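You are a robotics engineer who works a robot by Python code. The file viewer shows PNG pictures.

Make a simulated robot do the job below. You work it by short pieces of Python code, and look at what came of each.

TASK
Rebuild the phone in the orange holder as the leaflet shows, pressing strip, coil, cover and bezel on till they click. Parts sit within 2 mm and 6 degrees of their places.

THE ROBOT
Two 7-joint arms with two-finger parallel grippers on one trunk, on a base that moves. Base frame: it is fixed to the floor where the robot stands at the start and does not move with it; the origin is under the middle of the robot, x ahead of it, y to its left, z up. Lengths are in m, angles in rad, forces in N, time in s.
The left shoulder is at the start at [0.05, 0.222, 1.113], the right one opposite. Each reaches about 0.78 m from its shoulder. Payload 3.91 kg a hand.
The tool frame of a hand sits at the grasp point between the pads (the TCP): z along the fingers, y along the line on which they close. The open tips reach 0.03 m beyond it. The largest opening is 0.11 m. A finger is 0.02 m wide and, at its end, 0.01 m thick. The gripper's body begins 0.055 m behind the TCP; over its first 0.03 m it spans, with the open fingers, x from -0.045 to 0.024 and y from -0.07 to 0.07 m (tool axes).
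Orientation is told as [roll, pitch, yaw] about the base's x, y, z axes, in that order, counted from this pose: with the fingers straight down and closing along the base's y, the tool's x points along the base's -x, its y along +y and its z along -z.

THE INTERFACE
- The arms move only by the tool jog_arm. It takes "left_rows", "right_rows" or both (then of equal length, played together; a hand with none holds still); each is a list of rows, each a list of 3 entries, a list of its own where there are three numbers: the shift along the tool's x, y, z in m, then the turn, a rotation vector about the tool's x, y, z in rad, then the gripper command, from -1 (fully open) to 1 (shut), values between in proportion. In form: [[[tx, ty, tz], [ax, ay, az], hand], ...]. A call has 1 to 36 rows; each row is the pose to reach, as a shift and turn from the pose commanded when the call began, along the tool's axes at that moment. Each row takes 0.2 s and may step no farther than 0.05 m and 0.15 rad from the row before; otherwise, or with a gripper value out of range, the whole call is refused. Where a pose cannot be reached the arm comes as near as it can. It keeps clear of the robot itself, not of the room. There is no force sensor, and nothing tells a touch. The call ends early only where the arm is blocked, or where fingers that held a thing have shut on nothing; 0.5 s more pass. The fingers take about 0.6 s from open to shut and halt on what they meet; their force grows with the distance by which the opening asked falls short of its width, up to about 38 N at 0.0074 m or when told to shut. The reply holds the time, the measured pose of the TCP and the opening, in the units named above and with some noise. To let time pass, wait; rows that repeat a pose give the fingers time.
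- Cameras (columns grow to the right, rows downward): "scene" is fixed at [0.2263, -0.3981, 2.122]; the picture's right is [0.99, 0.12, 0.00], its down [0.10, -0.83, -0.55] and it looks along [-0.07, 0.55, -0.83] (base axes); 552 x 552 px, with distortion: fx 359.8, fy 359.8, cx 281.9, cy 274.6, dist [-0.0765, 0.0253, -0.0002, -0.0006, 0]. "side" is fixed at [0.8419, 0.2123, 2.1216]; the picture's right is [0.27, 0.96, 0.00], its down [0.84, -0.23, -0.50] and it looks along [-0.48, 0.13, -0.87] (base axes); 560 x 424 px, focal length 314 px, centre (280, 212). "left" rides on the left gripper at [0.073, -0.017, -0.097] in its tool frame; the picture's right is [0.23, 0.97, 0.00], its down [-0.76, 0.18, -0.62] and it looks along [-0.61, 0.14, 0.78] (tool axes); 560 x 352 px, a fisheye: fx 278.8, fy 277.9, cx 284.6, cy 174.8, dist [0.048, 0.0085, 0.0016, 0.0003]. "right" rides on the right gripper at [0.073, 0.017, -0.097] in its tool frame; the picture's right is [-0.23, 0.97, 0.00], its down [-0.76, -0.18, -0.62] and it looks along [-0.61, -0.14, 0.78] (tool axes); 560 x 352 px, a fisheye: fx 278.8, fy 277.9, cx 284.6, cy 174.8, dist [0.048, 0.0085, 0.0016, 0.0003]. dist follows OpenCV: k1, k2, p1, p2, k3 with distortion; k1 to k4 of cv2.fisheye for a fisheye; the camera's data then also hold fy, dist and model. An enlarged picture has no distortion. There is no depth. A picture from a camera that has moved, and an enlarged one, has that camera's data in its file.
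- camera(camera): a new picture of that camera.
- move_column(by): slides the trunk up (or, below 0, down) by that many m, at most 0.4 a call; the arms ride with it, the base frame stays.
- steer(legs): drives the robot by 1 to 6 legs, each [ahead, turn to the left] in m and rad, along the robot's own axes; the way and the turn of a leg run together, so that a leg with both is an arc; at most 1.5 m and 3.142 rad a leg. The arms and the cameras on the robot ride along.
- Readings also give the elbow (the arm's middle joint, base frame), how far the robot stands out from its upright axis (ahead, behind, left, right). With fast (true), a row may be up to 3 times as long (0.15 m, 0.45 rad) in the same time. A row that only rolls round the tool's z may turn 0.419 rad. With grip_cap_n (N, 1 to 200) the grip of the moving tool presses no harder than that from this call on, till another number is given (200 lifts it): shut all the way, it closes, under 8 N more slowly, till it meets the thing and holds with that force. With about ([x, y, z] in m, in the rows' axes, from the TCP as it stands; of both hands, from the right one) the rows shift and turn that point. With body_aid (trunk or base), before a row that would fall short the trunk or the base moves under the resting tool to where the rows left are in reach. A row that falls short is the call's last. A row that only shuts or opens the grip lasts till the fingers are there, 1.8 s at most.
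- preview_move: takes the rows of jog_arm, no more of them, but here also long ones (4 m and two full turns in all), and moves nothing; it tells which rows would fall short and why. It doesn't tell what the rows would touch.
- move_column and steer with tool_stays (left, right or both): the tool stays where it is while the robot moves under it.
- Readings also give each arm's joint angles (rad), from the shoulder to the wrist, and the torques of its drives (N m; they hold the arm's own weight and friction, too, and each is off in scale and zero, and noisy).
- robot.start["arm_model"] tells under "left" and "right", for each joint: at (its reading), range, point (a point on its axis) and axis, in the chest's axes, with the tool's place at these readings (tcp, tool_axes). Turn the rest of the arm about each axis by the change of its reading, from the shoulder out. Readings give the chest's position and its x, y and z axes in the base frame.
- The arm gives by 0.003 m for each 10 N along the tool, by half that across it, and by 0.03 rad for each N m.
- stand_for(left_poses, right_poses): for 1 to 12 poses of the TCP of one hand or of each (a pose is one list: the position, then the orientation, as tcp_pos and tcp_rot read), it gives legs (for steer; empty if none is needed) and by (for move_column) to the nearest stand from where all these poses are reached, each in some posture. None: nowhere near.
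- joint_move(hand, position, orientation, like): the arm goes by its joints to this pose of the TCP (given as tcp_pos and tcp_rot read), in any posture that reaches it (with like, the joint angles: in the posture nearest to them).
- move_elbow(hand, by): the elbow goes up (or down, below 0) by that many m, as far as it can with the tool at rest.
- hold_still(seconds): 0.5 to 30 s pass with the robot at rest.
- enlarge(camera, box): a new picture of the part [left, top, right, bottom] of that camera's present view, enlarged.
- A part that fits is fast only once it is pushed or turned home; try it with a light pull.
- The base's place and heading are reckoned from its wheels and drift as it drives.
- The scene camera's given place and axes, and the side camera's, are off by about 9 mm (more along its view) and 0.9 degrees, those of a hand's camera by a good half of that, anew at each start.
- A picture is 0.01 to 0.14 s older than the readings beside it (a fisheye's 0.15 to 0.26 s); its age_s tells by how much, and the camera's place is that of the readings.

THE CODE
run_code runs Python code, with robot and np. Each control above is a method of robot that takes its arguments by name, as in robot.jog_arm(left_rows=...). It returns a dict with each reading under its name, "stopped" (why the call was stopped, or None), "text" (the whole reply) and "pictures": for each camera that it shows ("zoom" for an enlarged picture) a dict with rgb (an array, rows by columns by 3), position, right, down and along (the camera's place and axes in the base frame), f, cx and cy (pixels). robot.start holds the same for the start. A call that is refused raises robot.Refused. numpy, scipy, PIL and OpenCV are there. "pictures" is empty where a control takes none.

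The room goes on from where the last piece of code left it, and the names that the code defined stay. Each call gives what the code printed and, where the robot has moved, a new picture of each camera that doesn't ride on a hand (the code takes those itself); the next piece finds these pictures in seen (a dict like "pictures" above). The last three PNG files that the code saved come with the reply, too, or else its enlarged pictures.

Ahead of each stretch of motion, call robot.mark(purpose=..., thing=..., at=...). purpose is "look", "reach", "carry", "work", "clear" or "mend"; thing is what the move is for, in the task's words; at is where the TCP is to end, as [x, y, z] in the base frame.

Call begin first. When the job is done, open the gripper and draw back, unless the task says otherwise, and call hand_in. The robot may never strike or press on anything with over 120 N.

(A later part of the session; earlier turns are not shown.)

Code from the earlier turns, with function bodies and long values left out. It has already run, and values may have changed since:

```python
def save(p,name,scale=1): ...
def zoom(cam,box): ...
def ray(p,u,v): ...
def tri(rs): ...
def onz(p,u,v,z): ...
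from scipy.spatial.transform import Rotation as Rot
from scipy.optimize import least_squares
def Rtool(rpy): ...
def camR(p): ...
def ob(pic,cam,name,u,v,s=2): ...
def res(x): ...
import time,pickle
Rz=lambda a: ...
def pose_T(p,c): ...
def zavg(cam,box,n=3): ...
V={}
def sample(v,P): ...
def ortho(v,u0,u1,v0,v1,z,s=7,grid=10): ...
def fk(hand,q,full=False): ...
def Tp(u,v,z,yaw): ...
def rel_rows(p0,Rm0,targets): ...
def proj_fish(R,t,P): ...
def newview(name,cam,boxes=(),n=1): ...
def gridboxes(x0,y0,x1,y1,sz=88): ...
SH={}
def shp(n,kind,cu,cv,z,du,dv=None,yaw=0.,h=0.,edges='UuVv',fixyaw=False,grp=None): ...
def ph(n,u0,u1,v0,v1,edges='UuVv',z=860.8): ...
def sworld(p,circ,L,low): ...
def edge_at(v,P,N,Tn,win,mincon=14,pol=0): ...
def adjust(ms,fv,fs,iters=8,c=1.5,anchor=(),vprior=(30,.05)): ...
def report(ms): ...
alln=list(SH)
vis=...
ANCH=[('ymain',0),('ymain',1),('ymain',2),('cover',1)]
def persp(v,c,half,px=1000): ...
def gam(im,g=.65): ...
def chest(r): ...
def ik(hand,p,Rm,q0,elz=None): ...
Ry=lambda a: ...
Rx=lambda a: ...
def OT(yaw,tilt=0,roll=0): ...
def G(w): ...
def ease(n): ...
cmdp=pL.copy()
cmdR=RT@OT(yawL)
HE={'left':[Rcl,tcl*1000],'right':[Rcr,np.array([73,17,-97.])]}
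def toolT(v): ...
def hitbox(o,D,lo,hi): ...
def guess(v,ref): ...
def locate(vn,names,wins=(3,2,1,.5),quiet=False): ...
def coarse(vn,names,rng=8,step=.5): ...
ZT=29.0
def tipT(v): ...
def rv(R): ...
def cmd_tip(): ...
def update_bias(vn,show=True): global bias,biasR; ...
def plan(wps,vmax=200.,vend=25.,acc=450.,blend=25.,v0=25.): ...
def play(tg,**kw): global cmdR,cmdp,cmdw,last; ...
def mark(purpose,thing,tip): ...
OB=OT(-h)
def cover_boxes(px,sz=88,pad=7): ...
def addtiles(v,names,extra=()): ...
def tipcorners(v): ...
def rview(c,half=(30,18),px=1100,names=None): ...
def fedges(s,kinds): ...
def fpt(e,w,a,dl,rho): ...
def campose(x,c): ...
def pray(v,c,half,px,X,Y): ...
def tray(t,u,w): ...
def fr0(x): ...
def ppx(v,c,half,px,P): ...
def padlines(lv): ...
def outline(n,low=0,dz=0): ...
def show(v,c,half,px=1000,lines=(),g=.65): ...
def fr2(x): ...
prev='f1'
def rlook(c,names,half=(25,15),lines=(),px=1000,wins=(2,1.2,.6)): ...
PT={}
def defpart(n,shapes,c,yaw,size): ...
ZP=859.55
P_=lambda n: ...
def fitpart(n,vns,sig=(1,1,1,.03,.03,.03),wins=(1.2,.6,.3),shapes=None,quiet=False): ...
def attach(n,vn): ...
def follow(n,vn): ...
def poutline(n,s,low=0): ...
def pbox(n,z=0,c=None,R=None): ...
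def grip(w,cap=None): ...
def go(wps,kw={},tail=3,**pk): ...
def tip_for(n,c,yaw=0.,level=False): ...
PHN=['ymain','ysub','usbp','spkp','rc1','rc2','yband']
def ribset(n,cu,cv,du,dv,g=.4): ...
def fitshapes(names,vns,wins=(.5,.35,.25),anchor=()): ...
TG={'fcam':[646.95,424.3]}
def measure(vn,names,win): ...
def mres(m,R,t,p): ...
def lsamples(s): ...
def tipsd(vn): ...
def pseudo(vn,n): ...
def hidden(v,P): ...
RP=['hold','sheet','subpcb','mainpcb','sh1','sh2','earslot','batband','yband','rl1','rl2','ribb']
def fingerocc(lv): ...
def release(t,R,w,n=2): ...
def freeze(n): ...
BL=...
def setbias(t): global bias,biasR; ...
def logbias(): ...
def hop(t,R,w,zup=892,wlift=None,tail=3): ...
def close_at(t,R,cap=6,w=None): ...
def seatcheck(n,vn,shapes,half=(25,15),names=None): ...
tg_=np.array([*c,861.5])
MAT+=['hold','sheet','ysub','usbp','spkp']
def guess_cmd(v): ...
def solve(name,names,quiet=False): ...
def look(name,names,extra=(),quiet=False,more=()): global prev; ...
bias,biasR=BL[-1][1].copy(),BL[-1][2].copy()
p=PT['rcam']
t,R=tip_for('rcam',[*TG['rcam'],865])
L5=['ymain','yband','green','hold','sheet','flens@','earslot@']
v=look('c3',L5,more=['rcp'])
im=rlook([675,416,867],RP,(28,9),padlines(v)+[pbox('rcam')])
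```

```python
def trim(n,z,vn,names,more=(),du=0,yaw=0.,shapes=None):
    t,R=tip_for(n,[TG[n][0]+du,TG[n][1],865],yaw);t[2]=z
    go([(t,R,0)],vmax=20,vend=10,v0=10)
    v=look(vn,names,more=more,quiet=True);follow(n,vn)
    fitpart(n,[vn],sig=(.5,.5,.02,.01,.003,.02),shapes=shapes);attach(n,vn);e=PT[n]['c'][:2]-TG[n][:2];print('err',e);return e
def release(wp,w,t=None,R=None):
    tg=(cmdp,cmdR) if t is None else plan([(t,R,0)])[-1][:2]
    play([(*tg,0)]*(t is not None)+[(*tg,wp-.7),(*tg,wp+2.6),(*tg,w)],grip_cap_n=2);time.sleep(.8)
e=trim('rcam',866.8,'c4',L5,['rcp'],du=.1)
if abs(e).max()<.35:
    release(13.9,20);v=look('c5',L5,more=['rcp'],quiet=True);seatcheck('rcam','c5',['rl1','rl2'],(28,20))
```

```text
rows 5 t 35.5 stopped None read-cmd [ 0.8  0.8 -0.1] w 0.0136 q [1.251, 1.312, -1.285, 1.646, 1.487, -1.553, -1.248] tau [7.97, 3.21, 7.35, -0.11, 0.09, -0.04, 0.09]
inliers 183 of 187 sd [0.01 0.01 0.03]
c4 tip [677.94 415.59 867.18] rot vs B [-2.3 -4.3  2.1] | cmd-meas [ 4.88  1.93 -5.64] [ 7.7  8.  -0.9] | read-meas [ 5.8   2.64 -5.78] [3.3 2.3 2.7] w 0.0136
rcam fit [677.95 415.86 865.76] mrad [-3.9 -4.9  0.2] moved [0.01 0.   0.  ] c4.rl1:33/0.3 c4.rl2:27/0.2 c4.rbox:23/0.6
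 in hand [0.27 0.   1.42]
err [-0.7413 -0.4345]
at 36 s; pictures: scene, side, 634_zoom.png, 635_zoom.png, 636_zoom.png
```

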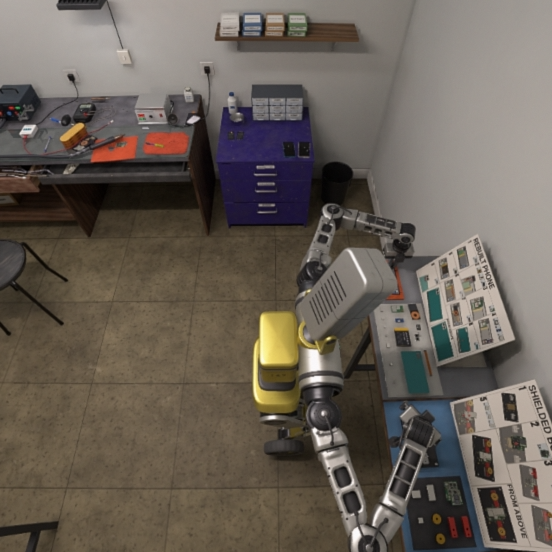

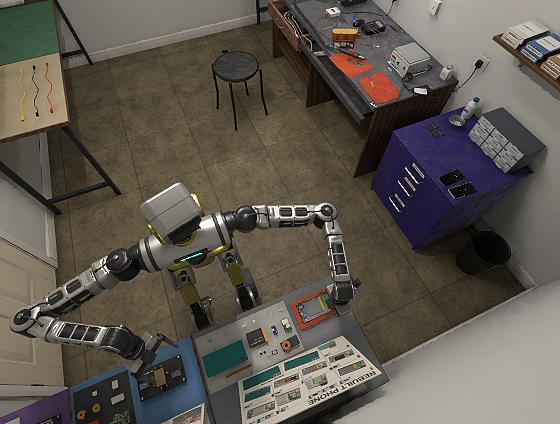

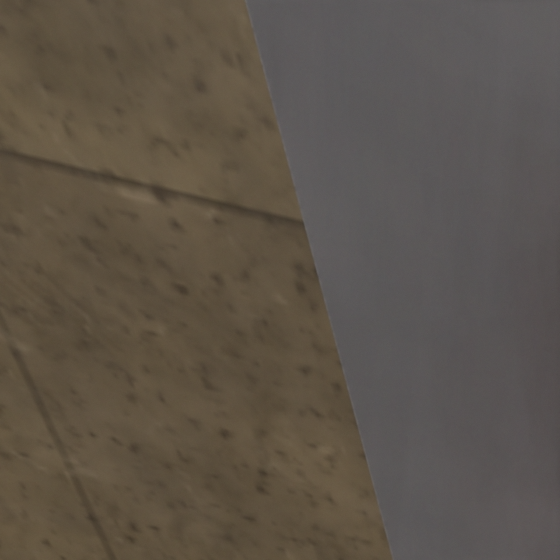

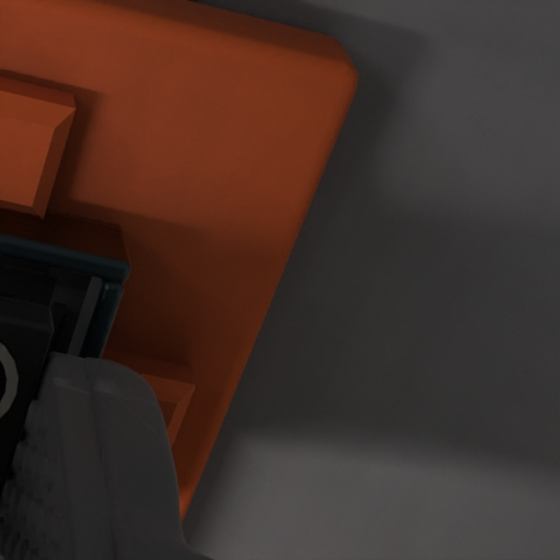

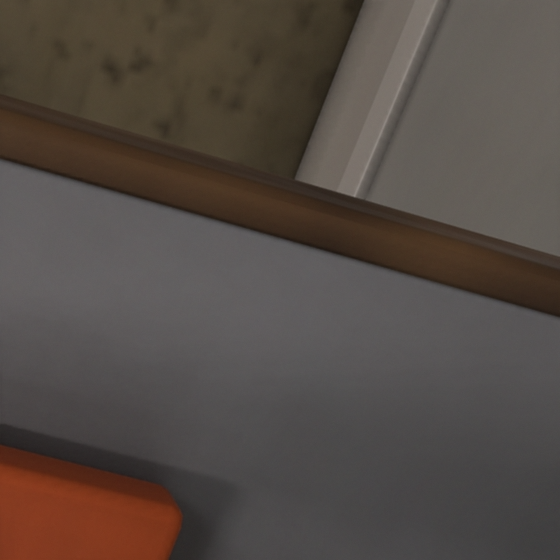

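```python
def trim(n,z,vn,names,more=(),du=0,dyaw=0.,shapes=None,gain=1.):
    p,R=tipT(V[prev]);e=PT[n]['c'][:2]-TG[n][:2]-[du,0];t=np.r_[p[:2]-e*gain,z]
    if dyaw: t[:2]+=((Rz(dyaw)-np.eye(3))@(p-PT[n]['c']))[:2]
    go([(t,Rz(dyaw)@R,0)],vmax=20,vend=10,v0=10)
    v=look(vn,names,more=more,quiet=True);follow(n,vn)
    fitpart(n,[vn],sig=(.5,.5,.02,.01,.003,.02),shapes=shapes);attach(n,vn);e=PT[n]['c'][:2]-TG[n][:2];print('err',e)
    save(show(v,PT[n]['c'],(28,18),600,[pbox(n)],.55),'a.png');return e
e=trim('rcam',866.8,'c5',L5,['rcp'],du=.05)
if abs(e).max()<.35:
    release(13.9,20);v=look('c6',L5,more=['rcp'],quiet=True);seatcheck('rcam','c6',['rl1','rl2'],(28,20))
```

```text
rows 4 t 36.4 stopped None read-cmd [ 0.7 -0.  -0.5] w 0.0136 q [1.25, 1.309, -1.285, 1.641, 1.485, -1.552, -1.25] tau [7.77, 3.31, 7.22, -0.25, 0.19, -0.03, 0.16]
inliers 181 of 183 sd [0.01 0.01 0.03]
c5 tip [679.08 415.55 866.32] rot vs B [-1.5 -4.2  1.9] | cmd-meas [ 4.53  2.41 -5.16] [ 6.9  7.9 -0.7] | read-meas [ 5.41  2.28 -5.62] [2.5 2.2 2.9] w 0.0136
rcam fit [679.09 415.81 864.9 ] mrad [-2.7 -5.3 -0.1] moved [0. 0. 0.] c5.rl1:33/0.3 c5.rl2:27/0.2 c5.rbox:18/0.6
 in hand [0.27 0.   1.42]
err [ 0.4023 -0.4758]
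at 36 s; pictures: scene, side, a.png
```

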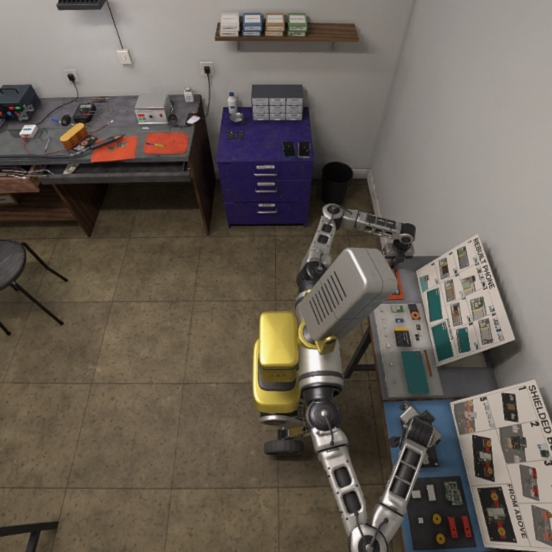

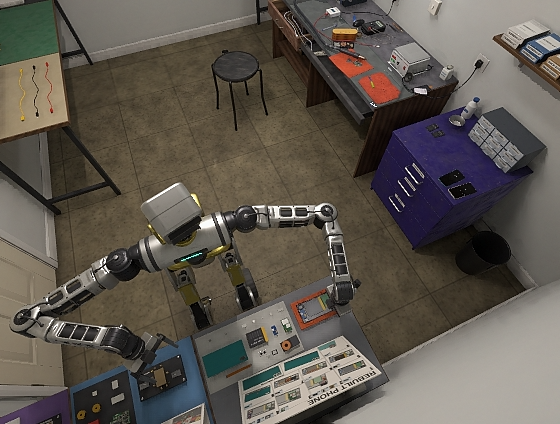

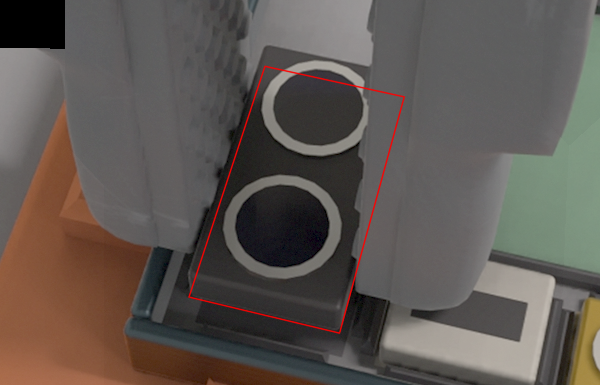

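```python
v=V['c5'];im=rlook([679,416,867],RP,(20,7),padlines(v)+[poutline('rcam','rl1'),poutline('rcam','rl2'),pbox('rcam')]);save(im,'a.png')
fitpart('rcam',['c5','r'],sig=(.5,.5,.5,.01,.003,.02),shapes=['rl1','rl2'],wins=(.6,.4,.3));print(PT['rcam']['c'][:2]-TG['rcam'])
```

```text
r hold:35/0.1 sheet:72/0.0 subpcb:53/0.2 mainpcb:52/0.3 sh1:37/0.3 sh2:26/0.1 batband:13/0.1 yband:67/0.1 ribb:56/0.1
rcam fit [679.11 415.76 864.83] mrad [-5.  -6.  -0.3] moved [ 0.02 -0.06 -0.07] c5.rl1:33/0.3 c5.rl2:27/0.1 r.rl1:23/0.1 r.rl2:31/0.3
[ 0.4183 -0.5339]
at 36 s; pictures: a.png
```

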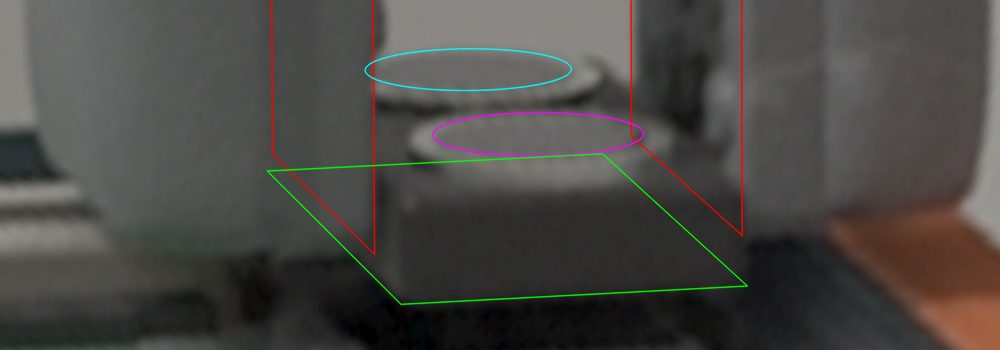

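```python
p,R=tipT(V['c5'])
release(13.9,20,p+[-.12,.3,.15],R);v=look('c6',L5,more=['rcp'],quiet=True);seatcheck('rcam','c6',['rl1','rl2'],(28,20))
```

```text
rows 4 t 37.5 stopped None read-cmd [ 1.2  0.2 -0.2] w 0.0197 q [1.251, 1.304, -1.285, 1.635, 1.482, -1.564, -1.25] tau [7.63, 3.15, 7.23, -0.14, 0.15, 0.0, 0.1]
inliers 138 of 172 sd [0.01 0.01 0.03]
c6 tip [678.43 416.49 867.14] rot vs B [ 5.8 -3.1  1.9] | cmd-meas [ 5.07  1.76 -5.84] [-0.4  6.7 -0.6] | read-meas [ 6.23  1.91 -6.04] [-0.8  8.1  3. ] w 0.0197
r hold:36/0.2 sheet:72/0.1 subpcb:53/0.2 mainpcb:52/0.3 sh1:38/0.2 sh2:26/0.1 batband:13/0.1 yband:67/0.1 ribb:56/0.2
rcam fit [678.87 415.96 860.89] mrad [ -6.4 -29.4  -5.3] moved [ 0.18 -0.33  0.09] c6.rl1:33/0.4 c6.rl2:33/0.2 r.rl1:30/0.8 r.rl2:31/0.5
off [ 0.18 -0.33]
at 38 s; pictures: scene, side, a.png
```

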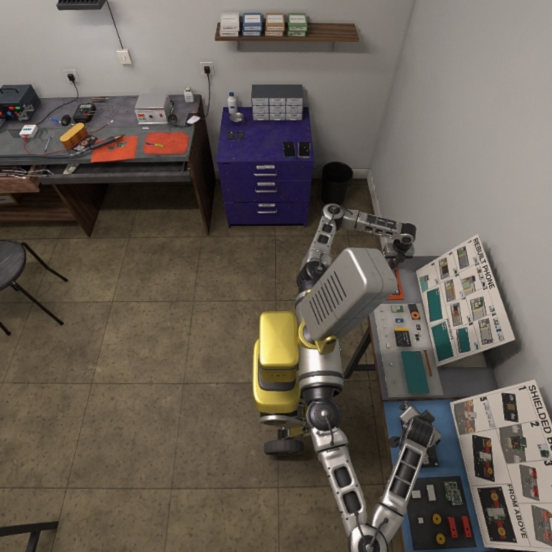

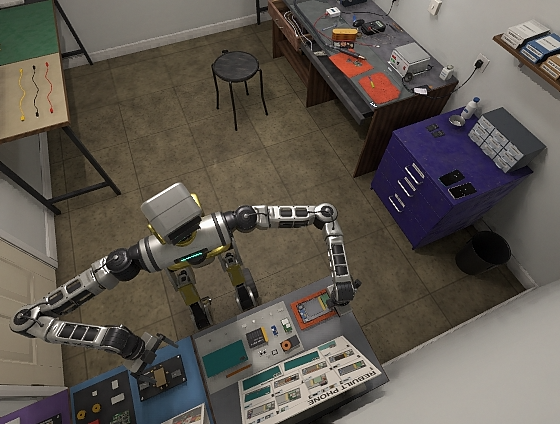

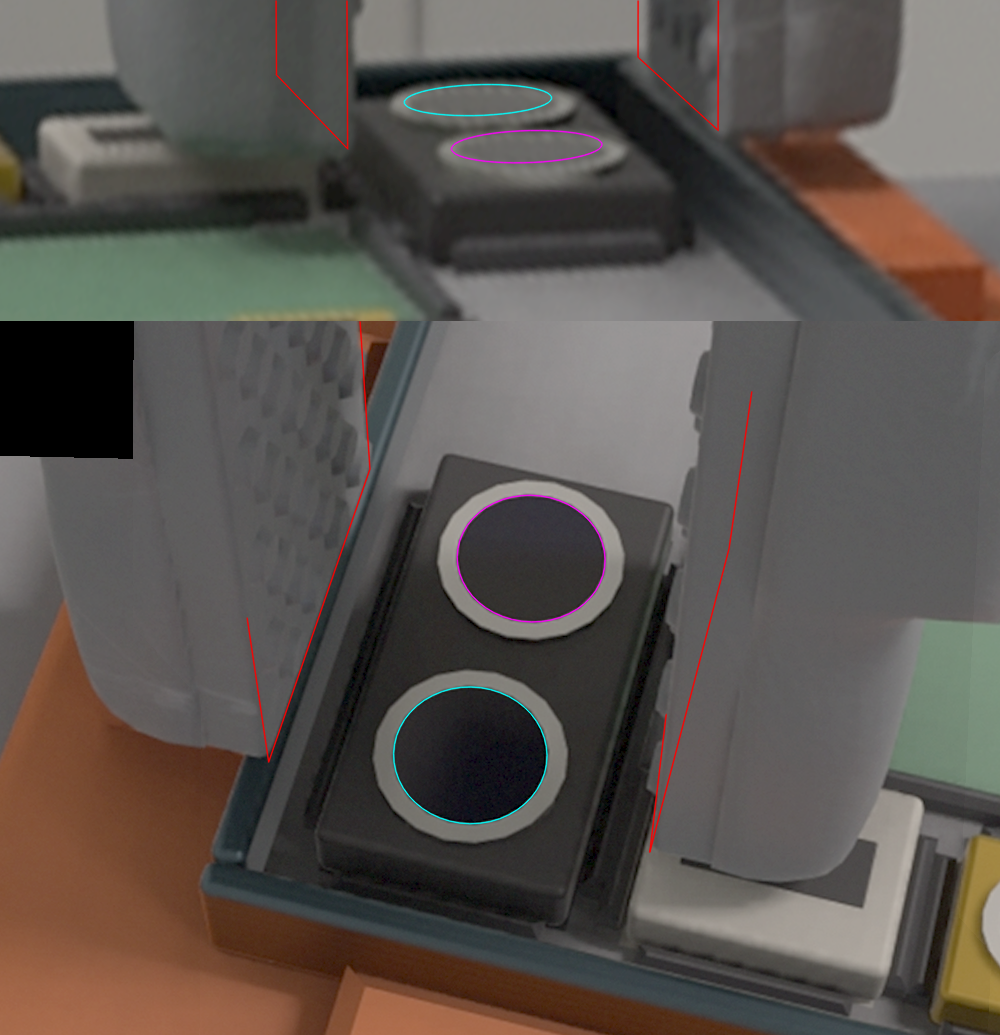

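```python
freeze('rcam')
rest=['mainpcb','sh1','sh2','mcon','subpcb','scon','batband','batbox','coilo','coili','coilbox','spkw','spkbox','bz1','bz2','cover','stripo','vib']
for k in('e1','e2','c1','c2'): vis[k]=rest+['hold','sheet','ysub','usbp','spkp']
for k in('f1','f2','f4','left1','right1','side0'): vis[k]=list(dict.fromkeys(list(vis[k])+rest))
vis['f7']=PHN+['green','hold','sheet','rrU','flens@'];vis['e4']=['ymain','yband','green','hold','sheet','earslot@']
for k in('c3','c5'): vis[k]=list(L5)
vis['c6']=L5+['rl1@','rl2@'];V['rc6']=V['r'];vis['rc6']=RP+['rl1@','rl2@']
FS=list(dict.fromkeys(alln+rest+['hold','sheet','held','green','rrU','ribb','ribb2','flens@','earslot@','rl1@','rl2@']))
def BA(wins=(.4,.3),show=()):
    for win in wins:
        ms=sum([measure(k,vis[k],win) for k in vis],[]);adjust(ms,list(vis),FS,anchor=ANCH+[('green',2)],c=.6,iters=10)
    report([m for m in ms if m['v'] in show])
BA(show=('c3','c6','rc6','e4','f7'))
for n in rest+['hold','sheet','green','flens@','earslot@','rl1@','rl2@','flens','earslot','rl1','rl2']+PHN: print(n,SH[n]['p'].round(3))
update_bias('c6')
defpart('main',['mainpcb','sh1','sh2','mcon'],[*P_('mainpcb')[:2],ZP],P_('mainpcb')[5],[48.86,29.9,.8])
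tg_=np.array([*P_('mainpcb')[:2],859.2])
mark('reach','main board',tg_);hop(tg_,OB,57)
v=look('m1',MAT);logbias()
RN=['subpcb','batband','mainpcb','sh2','sh1','vib','hold','sheet']
save(np.vstack([rlook([666,215,861],RN,(40,9),padlines(v)+[outline('mainpcb')]),show(v,[666,215,861],(40,22),1000,padlines(v)+[outline('mainpcb')])]),'a.png')
```

```text
f7 ymain:9/0.2 rc2:20/0.1 yband:16/0.1 hold:36/0.2 sheet:94/0.1 rrU:34/0.2 flens@:28/0.2
e4 ymain:21/0.1 yband:38/0.1 green:16/0.1 hold:30/0.1 sheet:94/0.1 earslot@:26/0.0
c3 yband:38/0.1 green:8/0.2 hold:32/0.1 sheet:66/0.1 flens@:28/0.1 earslot@:17/0.0
c6 yband:34/0.4 green:6/0.8 hold:31/1.6 sheet:67/0.1 flens@:28/1.6 earslot@:6/0.2 rl1@:33/0.1 rl2@:33/0.1
rc6 hold:36/0.1 sheet:72/0.0 subpcb:53/0.4 mainpcb:52/0.5 sh1:37/0.1 sh2:26/0.0 batband:13/0.1 yband:67/0.1 ribb:56/0.1 rl1@:20/0.2 rl2@:33/0.2
mainpcb [666.504 215.098 860.263  49.072  29.885  -0.     -0.093]
sh1 [653.591 215.612 861.89   18.111  24.873  -0.      0.   ]
sh2 [671.497 220.095 861.859  14.169  15.9    -0.      0.   ]
mcon [685.064 206.143 861.495   7.339   2.156  -0.004   0.   ]
subpcb [666.428 165.34  860.342  34.18   16.956   0.     -0.048]
scon [673.601 169.793 861.537   7.336   2.152  -0.004   0.   ]
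batband [665.155 125.44  863.631  54.807  10.399  -0.03    0.   ]
batbox [663.939  94.009 863.493  55.384  73.354  -0.03    3.187]
coilo [733.526 184.787 861.939  32.424  32.4    -0.      0.   ]
coili [733.502 184.796 861.962  12.15   12.     -0.      0.   ]
coilbox [732.468 200.657 861.684  34.893  69.69    0.066   0.   ]
spkw [738.172 135.745 857.112  11.11   14.042  -0.042   0.   ]
spkbox [738.149 135.781 856.648  15.802  20.645  -0.042   3.711]
bz1 [723.283 100.815 856.139   9.154   8.9    -0.      0.   ]
bz2 [723.271  87.868 856.145   9.166   8.9    -0.      0.   ]
cover [684.349 -39.9   860.837  75.601 155.312  -0.001   0.244]
stripo [743.255  -7.244 855.292   8.954  89.664   0.008   0.   ]
vib [604.78  104.011 863.283   9.922   9.8     0.      3.258]
hold [652.775 356.543 857.193 107.04  190.914  -0.      0.005]
sheet [665.032 277.119 847.555 220.082 399.996   0.      0.   ]
green [644.337 400.361 860.8    48.767  29.879  -0.      0.   ]
flens@ [646.607 424.395 865.684   5.224   5.3     0.      0.   ]
earslot@ [661.537 423.245 864.188  10.041   4.042  -0.002   0.   ]
rl1@ [678.886 422.666 866.15    8.395   8.2    -0.      0.   ]
rl2@ [678.857 409.634 866.031   8.409   8.2    -0.      0.   ]
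flens [604.877 139.425 864.207   5.224   5.3     0.      0.   ]
earslot [604.894 175.315 863.595   9.969   4.011  -0.      0.   ]
rl1 [604.909 223.615 864.721   8.319   8.2    -0.      0.   ]
rl2 [604.925 210.653 864.705   8.355   8.2    -0.      0.   ]
ymain [662.9   391.4   860.8     8.852   4.884   0.      0.   ]
ysub [662.658 296.764 860.878   9.145   4.98   -0.      0.   ]
usbp [652.673 287.599 860.896   8.847   7.394   0.      0.   ]
spkp [627.842 294.282 860.941   9.597  12.588   0.      0.   ]
rc1 [678.705 409.84  860.773   7.017   7.823  -0.      0.   ]
rc2 [678.707 422.78  860.795   7.016   7.822  -0.      0.   ]
yband [647.832 377.45  860.795  55.786   9.99   -0.      0.   ]
c6 tip [678.62 416.51 866.92] rot vs B [5.2 1.  1.6] | cmd-meas [ 4.87  1.75 -5.62] [ 0.2  2.6 -0.4] | read-meas [ 6.03  1.89 -5.82] [-0.2  4.   3.2] w 0.0197
rows 13 t 40.2 stopped None read-cmd [ 1.3 -0.1 -0. ] w 0.0555 q [1.302, 0.969, -1.375, 1.951, 1.419, -1.609, -0.606] tau [9.41, 1.75, 6.95, 0.4, 0.18, -0.05, 0.1]
m1 mainpcb:75/0.3 sh1:60/0.6 sh2:26/0.4 mcon:20/0.4 subpcb:57/0.2 scon:20/0.1 coilo:13/0.4 hold:50/0.1 sheet:22/0.2
inliers 297 of 343 sd [0.01 0.01 0.02]
m1 tip [665.67 215.42 858.93] rot vs B [ 5.2 -0.1  1.6] | cmd-meas [ 5.88  0.66 -5.78] [-1.7  2.2  1.7] | read-meas [ 7.11  0.65 -5.83] [0.8 3.1 2.2] w 0.0555
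r subpcb:53/0.2 batband:13/0.1 mainpcb:44/0.1 sh2:26/0.2 sh1:38/0.3 vib:15/0.9 hold:39/0.2 sheet:70/0.0
at 40 s; pictures: scene, side, a.png
```

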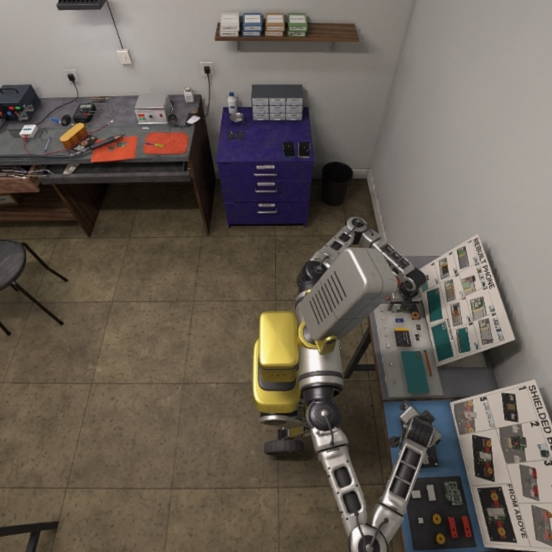

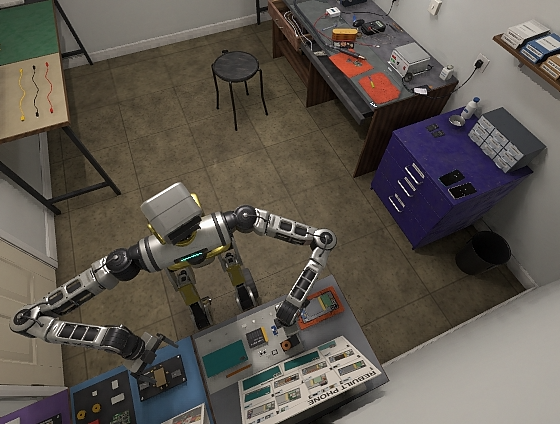

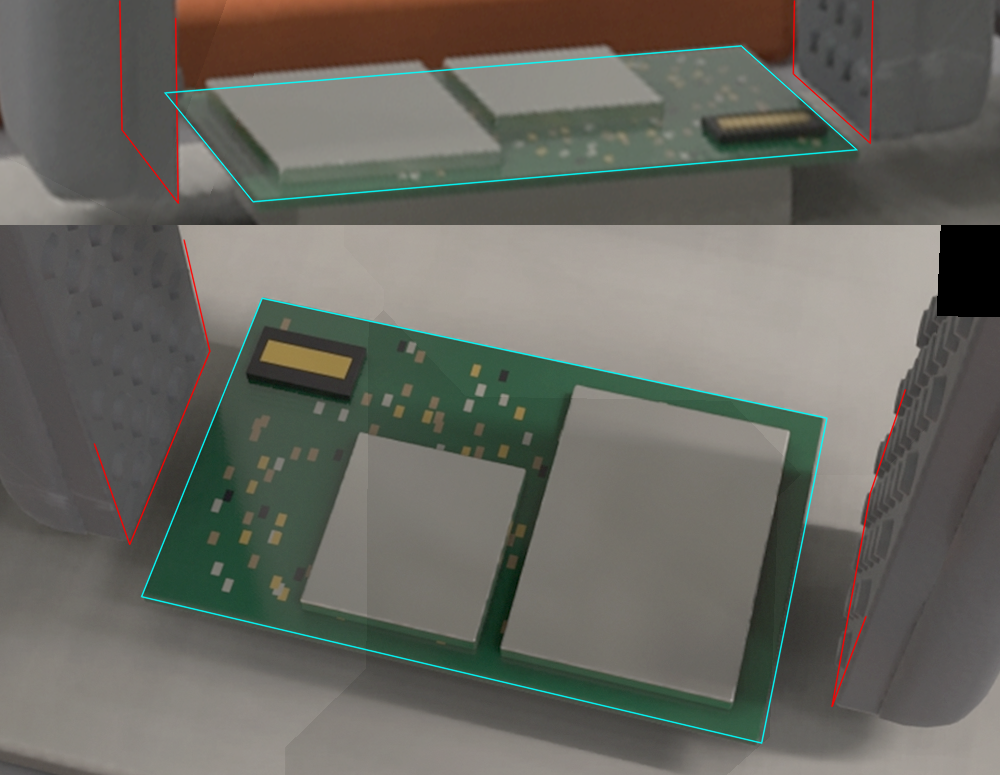

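```python
p,R=tipT(V[prev]);close_at(np.array([tg_[0]-.1,p[1],859.05]),R,cap=5)
for n in PT['main']['shapes']:
    MAT.remove(n)
    if n in RP: RP.remove(n)
v=look('m2',MAT,more=PT['main']['shapes'])
fitpart('main',['m2'],sig=(.5,.5,.05,.003,.003,.02));attach('main','m2')
RN=['subpcb','batband','hold','sheet']
save(np.vstack([rlook([666,215,861],RN,(40,9),padlines(v)+[pbox('main',1)]),show(v,[666,215,861],(40,22),1000,padlines(v)+[pbox('main',1)])]),'a.png')
```

```text
rows 2 t 41.1 stopped None read-cmd [-0.6 -0.5  0.4] w 0.0487 q [1.302, 0.967, -1.375, 1.946, 1.419, -1.609, -0.607] tau [9.07, 1.09, 7.01, 0.33, 0.14, -0.03, 0.1]
m2 subpcb:57/0.2 scon:20/0.1 coilo:16/0.3 hold:50/0.2 sheet:22/0.3
inliers 165 of 165 sd [0.01 0.01 0.02]
m2 tip [666.66 215.47 859.05] rot vs B [ 3.8 -0.1  1.6] | cmd-meas [ 5.63  0.61 -5.78] [-0.3  2.2  1.7] | read-meas [ 4.95  0.15 -5.35] [2.2 3.1 2.2] w 0.0487
main fit [666.65 214.83 858.76] mrad [-37.9   1.7  -4.3] moved [ 0.15 -0.27 -0.79] m2.mainpcb:53/0.8 m2.sh1:60/0.5 m2.sh2:26/0.3 m2.mcon:20/0.1
 in hand [-0.64 -0.01  0.28]
r subpcb:53/0.2 batband:13/0.1 hold:38/0.1 sheet:70/0.0
at 41 s; pictures: scene, side, a.png
```

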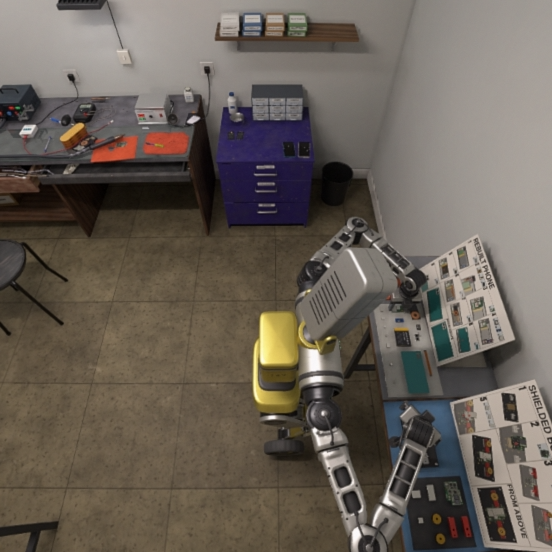

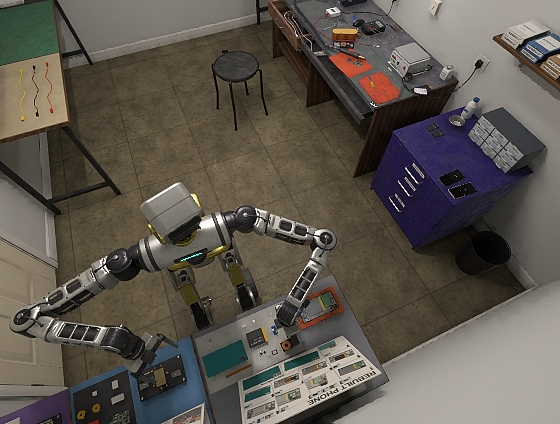

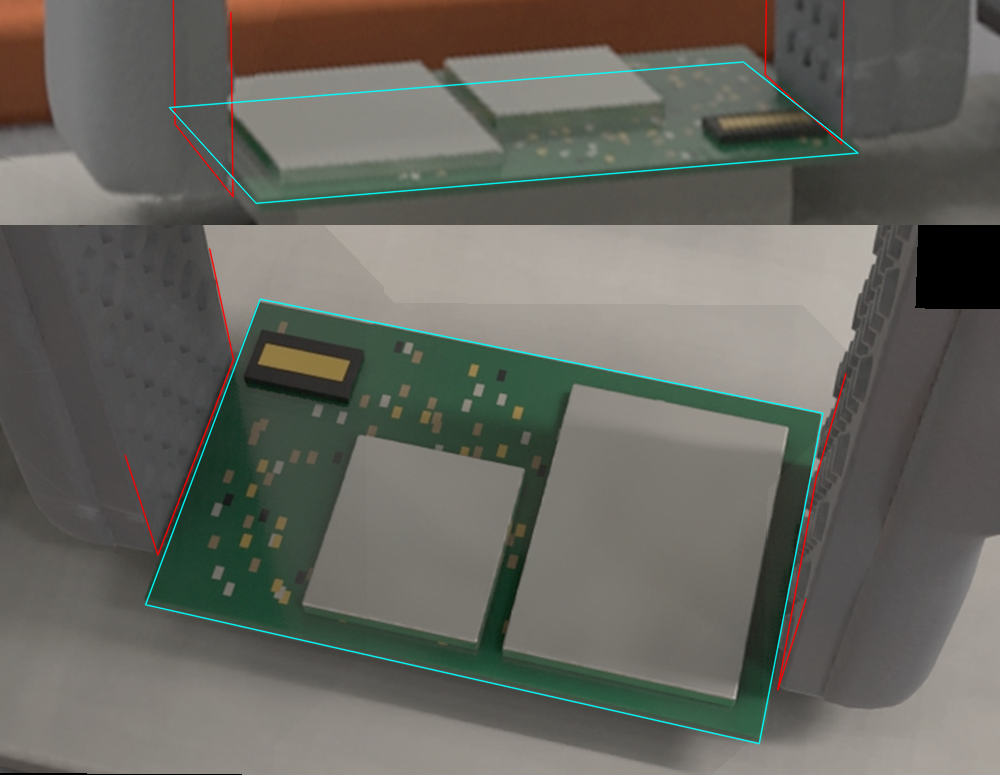

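```python
def fitpart(n,vns,sig=(1,1,1,.03,.03,.03),wins=(1.2,.6,.3),shapes=None,quiet=False):
    p=PT[n];c1=p['c'].copy();R1=p['R'].copy();x=np.zeros(6);sig=np.array(sig)
    def setx(x): p['c']=c1+x[:3]*sig[:3];p['R']=Rot.from_rotvec(x[3:]*sig[3:]).as_matrix()@R1
    for w in wins:
        M={};c=max(1.5,w*5)
        for vn in vns: V['_']=pseudo(vn,n);M[vn]=measure('_',shapes or p['shapes'],w)
        def f(x):
            setx(x);r=[x]
            for vn in vns:
                pv=pseudo(vn,n)
                for m in M[vn]:
                    m['r']=mres(m,pv['R'],pv['t']*1000,SH[m['s']]['p']);q=m['r']/(.7 if SH[m['s']]['kind']=='flat' else 1.5)
                    r.append(np.sign(q)*c*np.sqrt(np.log1p((q/c)**2)))
            return np.concatenate(r)
        x=least_squares(f,x,jac='3-point').x;f(x)
    if not quiet: print(n,'fit',p['c'].round(2),'mrad',(rv(p['R'])*1000).round(1),'moved',(p['c']-c1).round(2),' '.join('%s.%s:%d/%.1f'%(vn,m['s'],len(m['r']),np.median(abs(m['r']))) for vn in vns for m in M[vn]))
for n in('mainpcb','subpcb','cover'): SH[n]['kind']='far';SH[n]['p'][6]=0
vis['m1']=rest+['hold','sheet'];vis.pop('c6');vis['rc6']=[n for n in vis['rc6'] if '@' not in n]
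for k in('c3','c5','e4'): vis[k]=[n for n in vis[k] if n!='earslot@']
FS=[n for n in FS if n not in('earslot@','rl1@','rl2@')]
BA((.4,.3,.3),show=('m1','c1'))
for n in ['mainpcb','sh1','sh2','mcon','subpcb','scon','cover']: print(n,SH[n]['p'].round(3))
solve('m2',MAT,True)
defpart('main',['mainpcb','sh1','sh2','mcon'],[*P_('mainpcb')[:2],ZP],P_('mainpcb')[5],[48.86,29.9,.8])
fitpart('main',['m2','r'],sig=(.5,.5,.05,.003,.003,.02));attach('main','m2');logbias()
print('target by socket',P_('mainpcb')[:2]+P_('ymain')[:2]-P_('mcon')[:2],P_('green')[:2])
TG['main']=[644.36,400.36]
t,R=tip_for('main',[*TG['main'],865]);t[2]=868.5
mark('carry','main board',t);hop(t,R,0)
L5=['ymain','yband','green','hold','sheet','flens@','ribb']
v=look('m3',L5,more=['rl1@','rl2@','earslot@'],extra=[pbox('main',0,[*TG['main'],869]),[*TG['main'],870]]);logbias();follow('main','m3')
rlook([644,400,867],RP,(40,9))
fitpart('main',['m3','r'],sig=(.5,.5,.3,.02,.005,.02));attach('main','m3');print('err',PT['main']['c'][:2]-TG['main'])
save(np.vstack([show(V['r'],[650,400,867],(42,9),1100,padlines(v)+[pbox('main',1)]),show(v,[650,405,864],(45,30),1100,padlines(v)+[outline('green'),pbox('main',1)],.55)]),'a.png')
```

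```text
c1 mainpcb:43/0.4 sh1:33/0.2 sh2:26/0.2 mcon:20/0.2 subpcb:15/0.2 scon:9/0.2 coilo:48/0.2 coili:48/0.2 coilbox:44/0.3 spkbox:13/0.8 hold:54/0.0 sheet:24/0.2 ysub:24/0.0 usbp:20/0.0 spkp:29/0.1
m1 mainpcb:67/0.1 sh1:60/0.2 sh2:26/0.2 mcon:20/0.2 subpcb:33/0.2 scon:20/0.1 coilo:13/0.3 coilbox:16/0.5 hold:50/0.0 sheet:22/0.2
mainpcb [666.675 215.078 860.205  48.824  29.905  -0.      0.   ]
sh1 [653.705 215.588 861.832  17.95   24.884  -0.      0.   ]
sh2 [671.538 220.072 861.816  14.137  15.909  -0.      0.   ]
mcon [685.081 206.12  861.478   7.341   2.156  -0.004   0.   ]
subpcb [666.663 165.286 860.27   33.839  16.946   0.      0.   ]
scon [673.648 169.757 861.478   7.34    2.153  -0.004   0.   ]
cover [684.485 -39.9   860.69   75.506 155.277  -0.001   0.   ]
inliers 141 of 141 sd [0.01 0.01 0.02]
m2 tip [666.7  215.45 859.02] rot vs B [4.1 0.6 1.5] | cmd-meas [ 5.58  0.63 -5.75] [-0.6  1.5  1.8] | read-meas [ 4.91  0.17 -5.32] [1.9 2.4 2.3] w 0.0487
main fit [666.7  215.08 859.54] mrad [ 0.4  2.2 -0.2] moved [ 0.03  0.01 -0.01] m2.mainpcb:33/0.3 m2.sh1:60/0.3 m2.sh2:26/0.5 m2.mcon:20/0.2 r.mainpcb:12/0.7 r.sh1:35/0.3 r.sh2:26/0.3 r.mcon:20/0.2
 in hand [-0.36  0.   -0.52]
target by socket [644.4936 400.3574] [644.3273 400.363 ]
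rows 13 t 43.8 stopped None read-cmd [ 0.6 -0.7  1. ] w 0.0487 q [1.232, 1.407, -1.292, 1.82, 1.499, -1.538, -1.162] tau [6.6, 3.42, 7.45, 0.04, 0.15, -0.04, 0.14]
m3 ymain:7/0.6 yband:57/0.8 green:5/1.2 hold:15/0.1 sheet:65/0.3 flens@:28/0.3 ribb:33/0.1
inliers 192 of 210 sd [0.01 0.01 0.01]
m3 tip [643.87 400.7  868.81] rot vs B [ 5.  -3.3  2.5] | cmd-meas [ 5.16  1.29 -5.81] [-0.9  3.9 -1. ] | read-meas [ 5.73  0.64 -4.81] [1.  6.3 1.3] w 0.0487
r hold:37/0.1 sheet:70/0.1 subpcb:20/0.1 batband:13/0.2 yband:67/0.1 ribb:56/0.1
main fit [643.91 400.23 869.15] mrad [ 2.4 -7.4  1.9] moved [ 0.04 -0.1  -0.18] m3.mainpcb:33/0.3 m3.sh1:60/0.4 m3.sh2:26/0.3 m3.mcon:20/0.1 r.mainpcb:11/0.4 r.sh1:28/0.6 r.sh2:9/0.3 r.mcon:20/0.3
 in hand [-0.47  0.04 -0.34]
err [-0.4507 -0.1291]
at 44 s; pictures: scene, side, a.png
```

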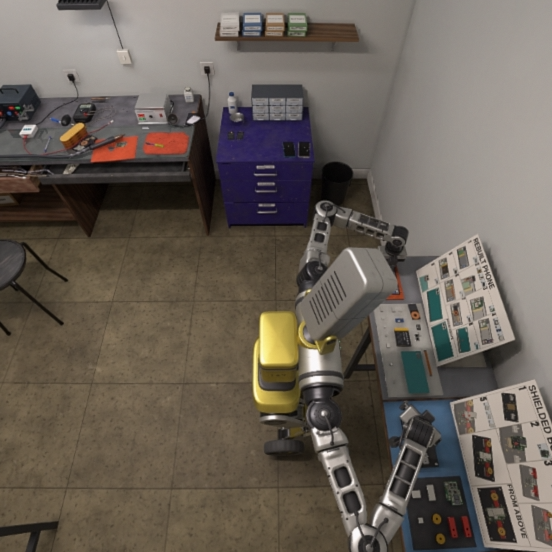

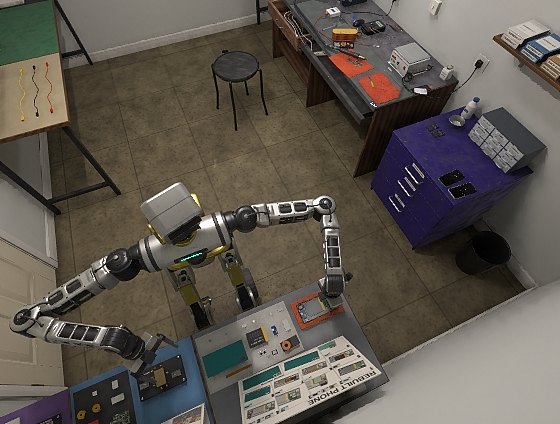

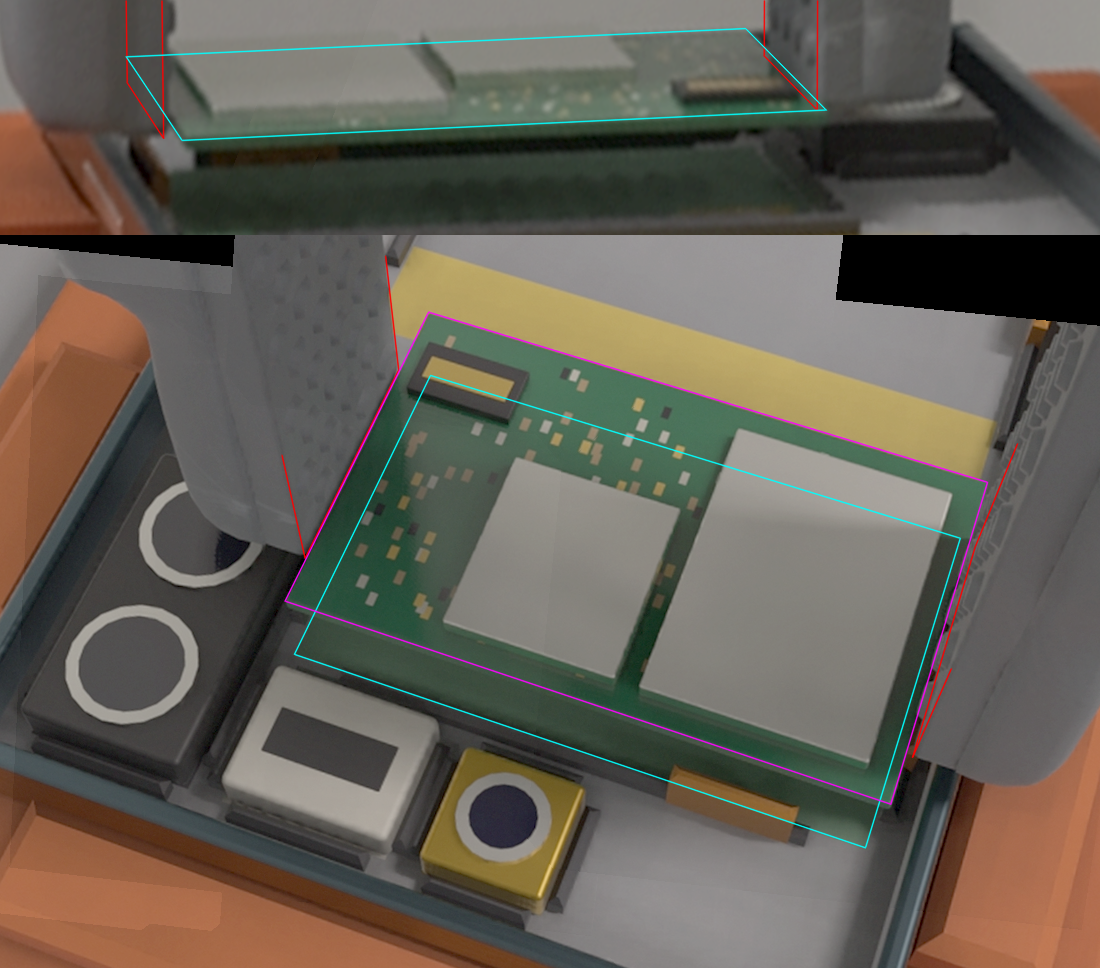

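```python
PHS=PHN+['green','blue','rcp','fcamp','earp','vibp','rrU','ribb','ribb2','tab1','tab2','tab3','wall','wallr','walli','flens@']
def phone_shift(vns,pn,bg=('hold','sheet'),apply=False):
    x=np.zeros(3+6*len(vns));base={k:(V[k]['R'].copy(),V[k]['t']*1000) for k in vns};PC=np.array([652.8,356.6,0])
    M=[(i,m) for i,k in enumerate(vns) for m in measure(k,list(pn)+list(bg),.5)]
    def mv(p,x): q=p.copy();q[:3]=Rz(x[2]/1000)@(p[:3]-PC)+PC+[x[0],x[1],0];q[5]+=x[2]/1000;return q
    def f(x):
        r=[x[:3]/2]
        for i,m in M:
            R,t=base[vns[i]];d=x[3+6*i:9+6*i];p=SH[m['s']]['p']
            m['r']=mres(m,Rot.from_rotvec(d[3:]/1000).as_matrix()@R,t+d[:3],mv(p,x) if m['s'] in pn else p);r.append(m['r'])
        return np.concatenate(r)
    s=least_squares(f,x,loss='soft_l1',f_scale=.5);f(s.x);report([m for i,m in M]);print('phone shift',s.x[:3],np.sqrt(np.diag(np.linalg.inv(s.jac.T@s.jac)))[:3]*.4)
    if apply:
        for n in PHS: SH[n]['p']=mv(SH[n]['p'],s.x)
        for i,k in enumerate(vns): d=s.x[3+6*i:9+6*i];V[k]['R']=Rot.from_rotvec(d[3:]/1000).as_matrix()@base[k][0];V[k]['t']=(base[k][1]+d[:3])/1000
    return s.x[:3]
V['rm3']=V['r']
pn=['yband','green','flens@','ribb']
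phone_shift(['c3','c5'],pn);phone_shift(['c6'],pn);phone_shift(['m3'],pn);phone_shift(['c6','m3'],pn)
```

```text
c3 yband:40/0.1 green:8/0.2 flens@:28/0.1 hold:32/0.2 sheet:65/0.1
c5 yband:40/0.1 green:6/0.1 flens@:28/0.1 hold:32/0.1 sheet:65/0.1
phone shift [-0.0233  0.0762 -0.0871] [0.018  0.012  0.2499]
c6 yband:34/0.1 green:6/0.5 flens@:28/0.1 hold:31/0.0 sheet:67/0.1
phone shift [ 0.1429  0.1136 -4.5888] [0.0449 0.0175 0.6363]
m3 yband:57/0.1 green:9/2.1 flens@:28/0.1 ribb:33/0.1 hold:26/0.2 sheet:65/0.1
phone shift [ 0.2568  0.1791 -2.3368] [0.0207 0.0163 0.2433]
c6 yband:34/0.1 green:6/0.2 flens@:28/0.1 hold:31/0.1 sheet:67/0.1
m3 yband:57/0.2 green:9/2.1 flens@:28/0.1 ribb:33/0.2 hold:26/0.2 sheet:65/0.1
phone shift [ 0.2696  0.1557 -2.5247] [0.0171 0.0114 0.2221]
at 44 s; pictures: none, as the robot has not moved
```

```python
PHX=[]
def phT(u,v):
    p=np.array([u,v,0.]);PC=np.array([652.8,356.6,0])
    for x in PHX: p=Rz(x[2]/1000)@(p-PC)+PC+[x[0],x[1],0]
    return list(p[:2])
def phyaw(): return sum(x[2] for x in PHX)/1000
PHX.append(phone_shift(['c6','m3'],pn,apply=True));update_bias('m3');BL.pop();logbias()
TG['main']=phT(644.42,400.28);print(TG['main'],phyaw())
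L5=['yband','hold','sheet','flens@','ribb']
follow('main','m3');rlook([644,400,867],RP,(40,9));fitpart('main',['m3','r'],sig=(.5,.5,.3,.02,.005,.02));attach('main','m3');print('err',PT['main']['c'][:2]-TG['main'])
for n,s in(('ear',['earslot']),('rcam',['rl1','rl2'])): fitpart(n,['m3','r'] if n=='ear' else ['m3','c6','rc6'],shapes=s,sig=(.5,.5,.5,.05,.05,.02))
e=trim('main',867.1,'m4',L5,more=['green'])
```

```text
c6 yband:34/0.1 green:6/0.2 flens@:28/0.1 hold:31/0.1 sheet:67/0.1
m3 yband:57/0.2 green:9/2.1 flens@:28/0.1 ribb:33/0.2 hold:26/0.2 sheet:65/0.1
phone shift [ 0.2696  0.1557 -2.5247] [0.0171 0.0114 0.2221]
m3 tip [644.32 400.8  868.71] rot vs B [3.6 4.2 1.8] | cmd-meas [ 4.71  1.19 -5.71] [ 0.5 -3.6 -0.3] | read-meas [ 5.28  0.54 -4.71] [ 2.4 -1.2  2. ] w 0.0487
[np.float64(644.7998741335339), np.float64(400.4567342478979)] -0.0025247445525303372
r hold:38/0.2 sheet:70/0.0 subpcb:20/0.1 batband:13/0.1 yband:66/0.1 ribb:56/0.1
main fit [644.36 400.29 869.  ] mrad [ 2.7 -1.4  2.1] moved [ 0.   -0.04 -0.05] m3.mainpcb:33/0.3 m3.sh1:60/0.4 m3.sh2:26/0.2 m3.mcon:20/0.1 r.mainpcb:13/0.5 r.sh1:27/0.3 r.sh2:11/0.1 r.mcon:20/0.3
 in hand [-0.51  0.04 -0.29]
err [-0.4353 -0.1675]
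ear fit [661.72 423.95 861.06] mrad [12.8 15.3 -7.3] moved [ 0.39  0.04 -0.26] m3.earslot:26/0.1 r.earslot:12/0.4
rcam fit [679.09 416.48 861.03] mrad [  0.5 -13.3  -4.7] moved [0.23 0.52 0.13] m3.rl1:33/0.2 m3.rl2:21/0.5 c6.rl1:33/0.4 c6.rl2:33/0.2 rc6.rl1:22/0.2 rc6.rl2:32/0.4
rows 4 t 44.7 stopped None read-cmd [ 1.2  0.5 -0.5] w 0.0487 q [1.229, 1.401, -1.293, 1.815, 1.497, -1.532, -1.162] tau [6.63, 3.39, 7.5, -0.14, 0.18, -0.05, 0.09]
inliers 200 of 202 sd [0.01 0.01 0.01]
m4 tip [645.19 400.71 866.57] rot vs B [3.  3.4 1.9] | cmd-meas [ 4.28  1.45 -5.18] [ 1.  -2.8 -0.4] | read-meas [ 5.4   2.02 -5.67] [ 3.  -0.4  1.9] w 0.0487
main fit [645.23 400.19 866.86] mrad [ 1.8 -0.2  1.1] moved [ 0.   -0.01  0.  ] m4.mainpcb:33/0.3 m4.sh1:60/0.2 m4.sh2:26/0.1 m4.mcon:20/0.1
 in hand [-0.52  0.04 -0.29]
err [ 0.4313 -0.2674]
at 45 s; pictures: scene, side, a.png
```

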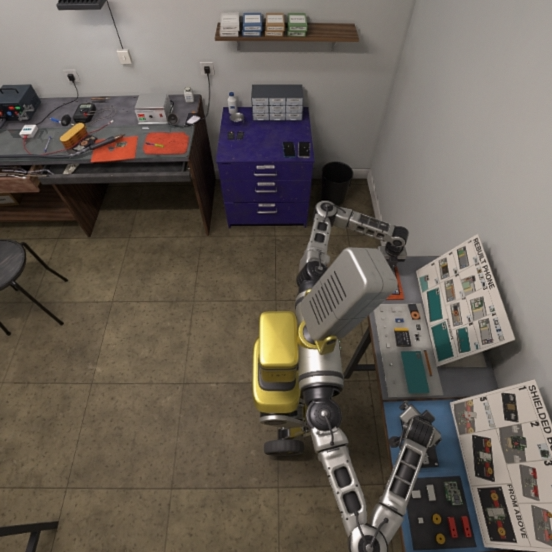

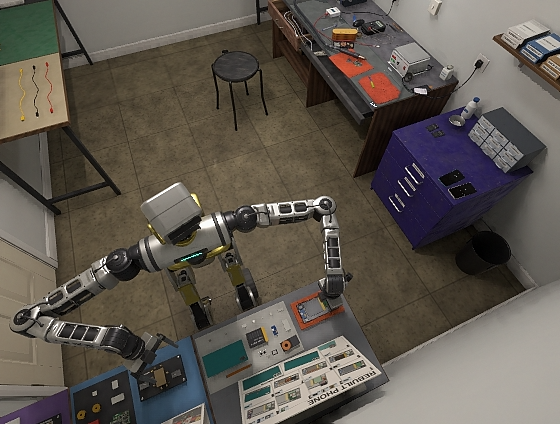

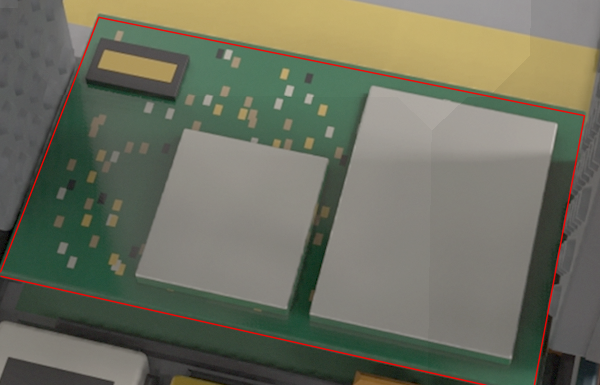

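```python
TG['main']=phT(644.38,400.33)
e=trim('main',866.8,'m5',L5,more=['green'])
if -.2<e[0]<.33 and -.33<e[1]<.2:
    release(49,55);v=look('m6',L5,more=['green'],extra=[[*TG['main'],862],pbox('main',0,[*TG['main'],862])],quiet=True);seatcheck('main','m6',PT['main']['shapes'],(38,26))
```

```text
rows 4 t 45.6 stopped None read-cmd [ 0.4 -0.8 -0.1] w 0.0487 q [1.229, 1.405, -1.293, 1.82, 1.497, -1.531, -1.162] tau [6.39, 3.2, 7.17, -0.11, 0.17, -0.03, 0.13]
inliers 207 of 208 sd [0.01 0.01 0.01]
m5 tip [644.25 400.68 866.57] rot vs B [3.1 3.2 2.1] | cmd-meas [ 4.75  1.8  -4.95] [ 1.  -2.6 -0.6] | read-meas [ 5.1   1.09 -5.07] [ 2.9 -0.2  1.7] w 0.0487
main fit [644.3  400.16 866.86] mrad [0.8 0.6 1. ] moved [ 0.01 -0.   -0.  ] m5.mainpcb:33/0.2 m5.sh1:60/0.2 m5.sh2:26/0.1 m5.mcon:20/0.1
 in hand [-0.52  0.05 -0.29]
err [-0.4561 -0.349 ]
at 46 s; pictures: scene, side, a.png
```

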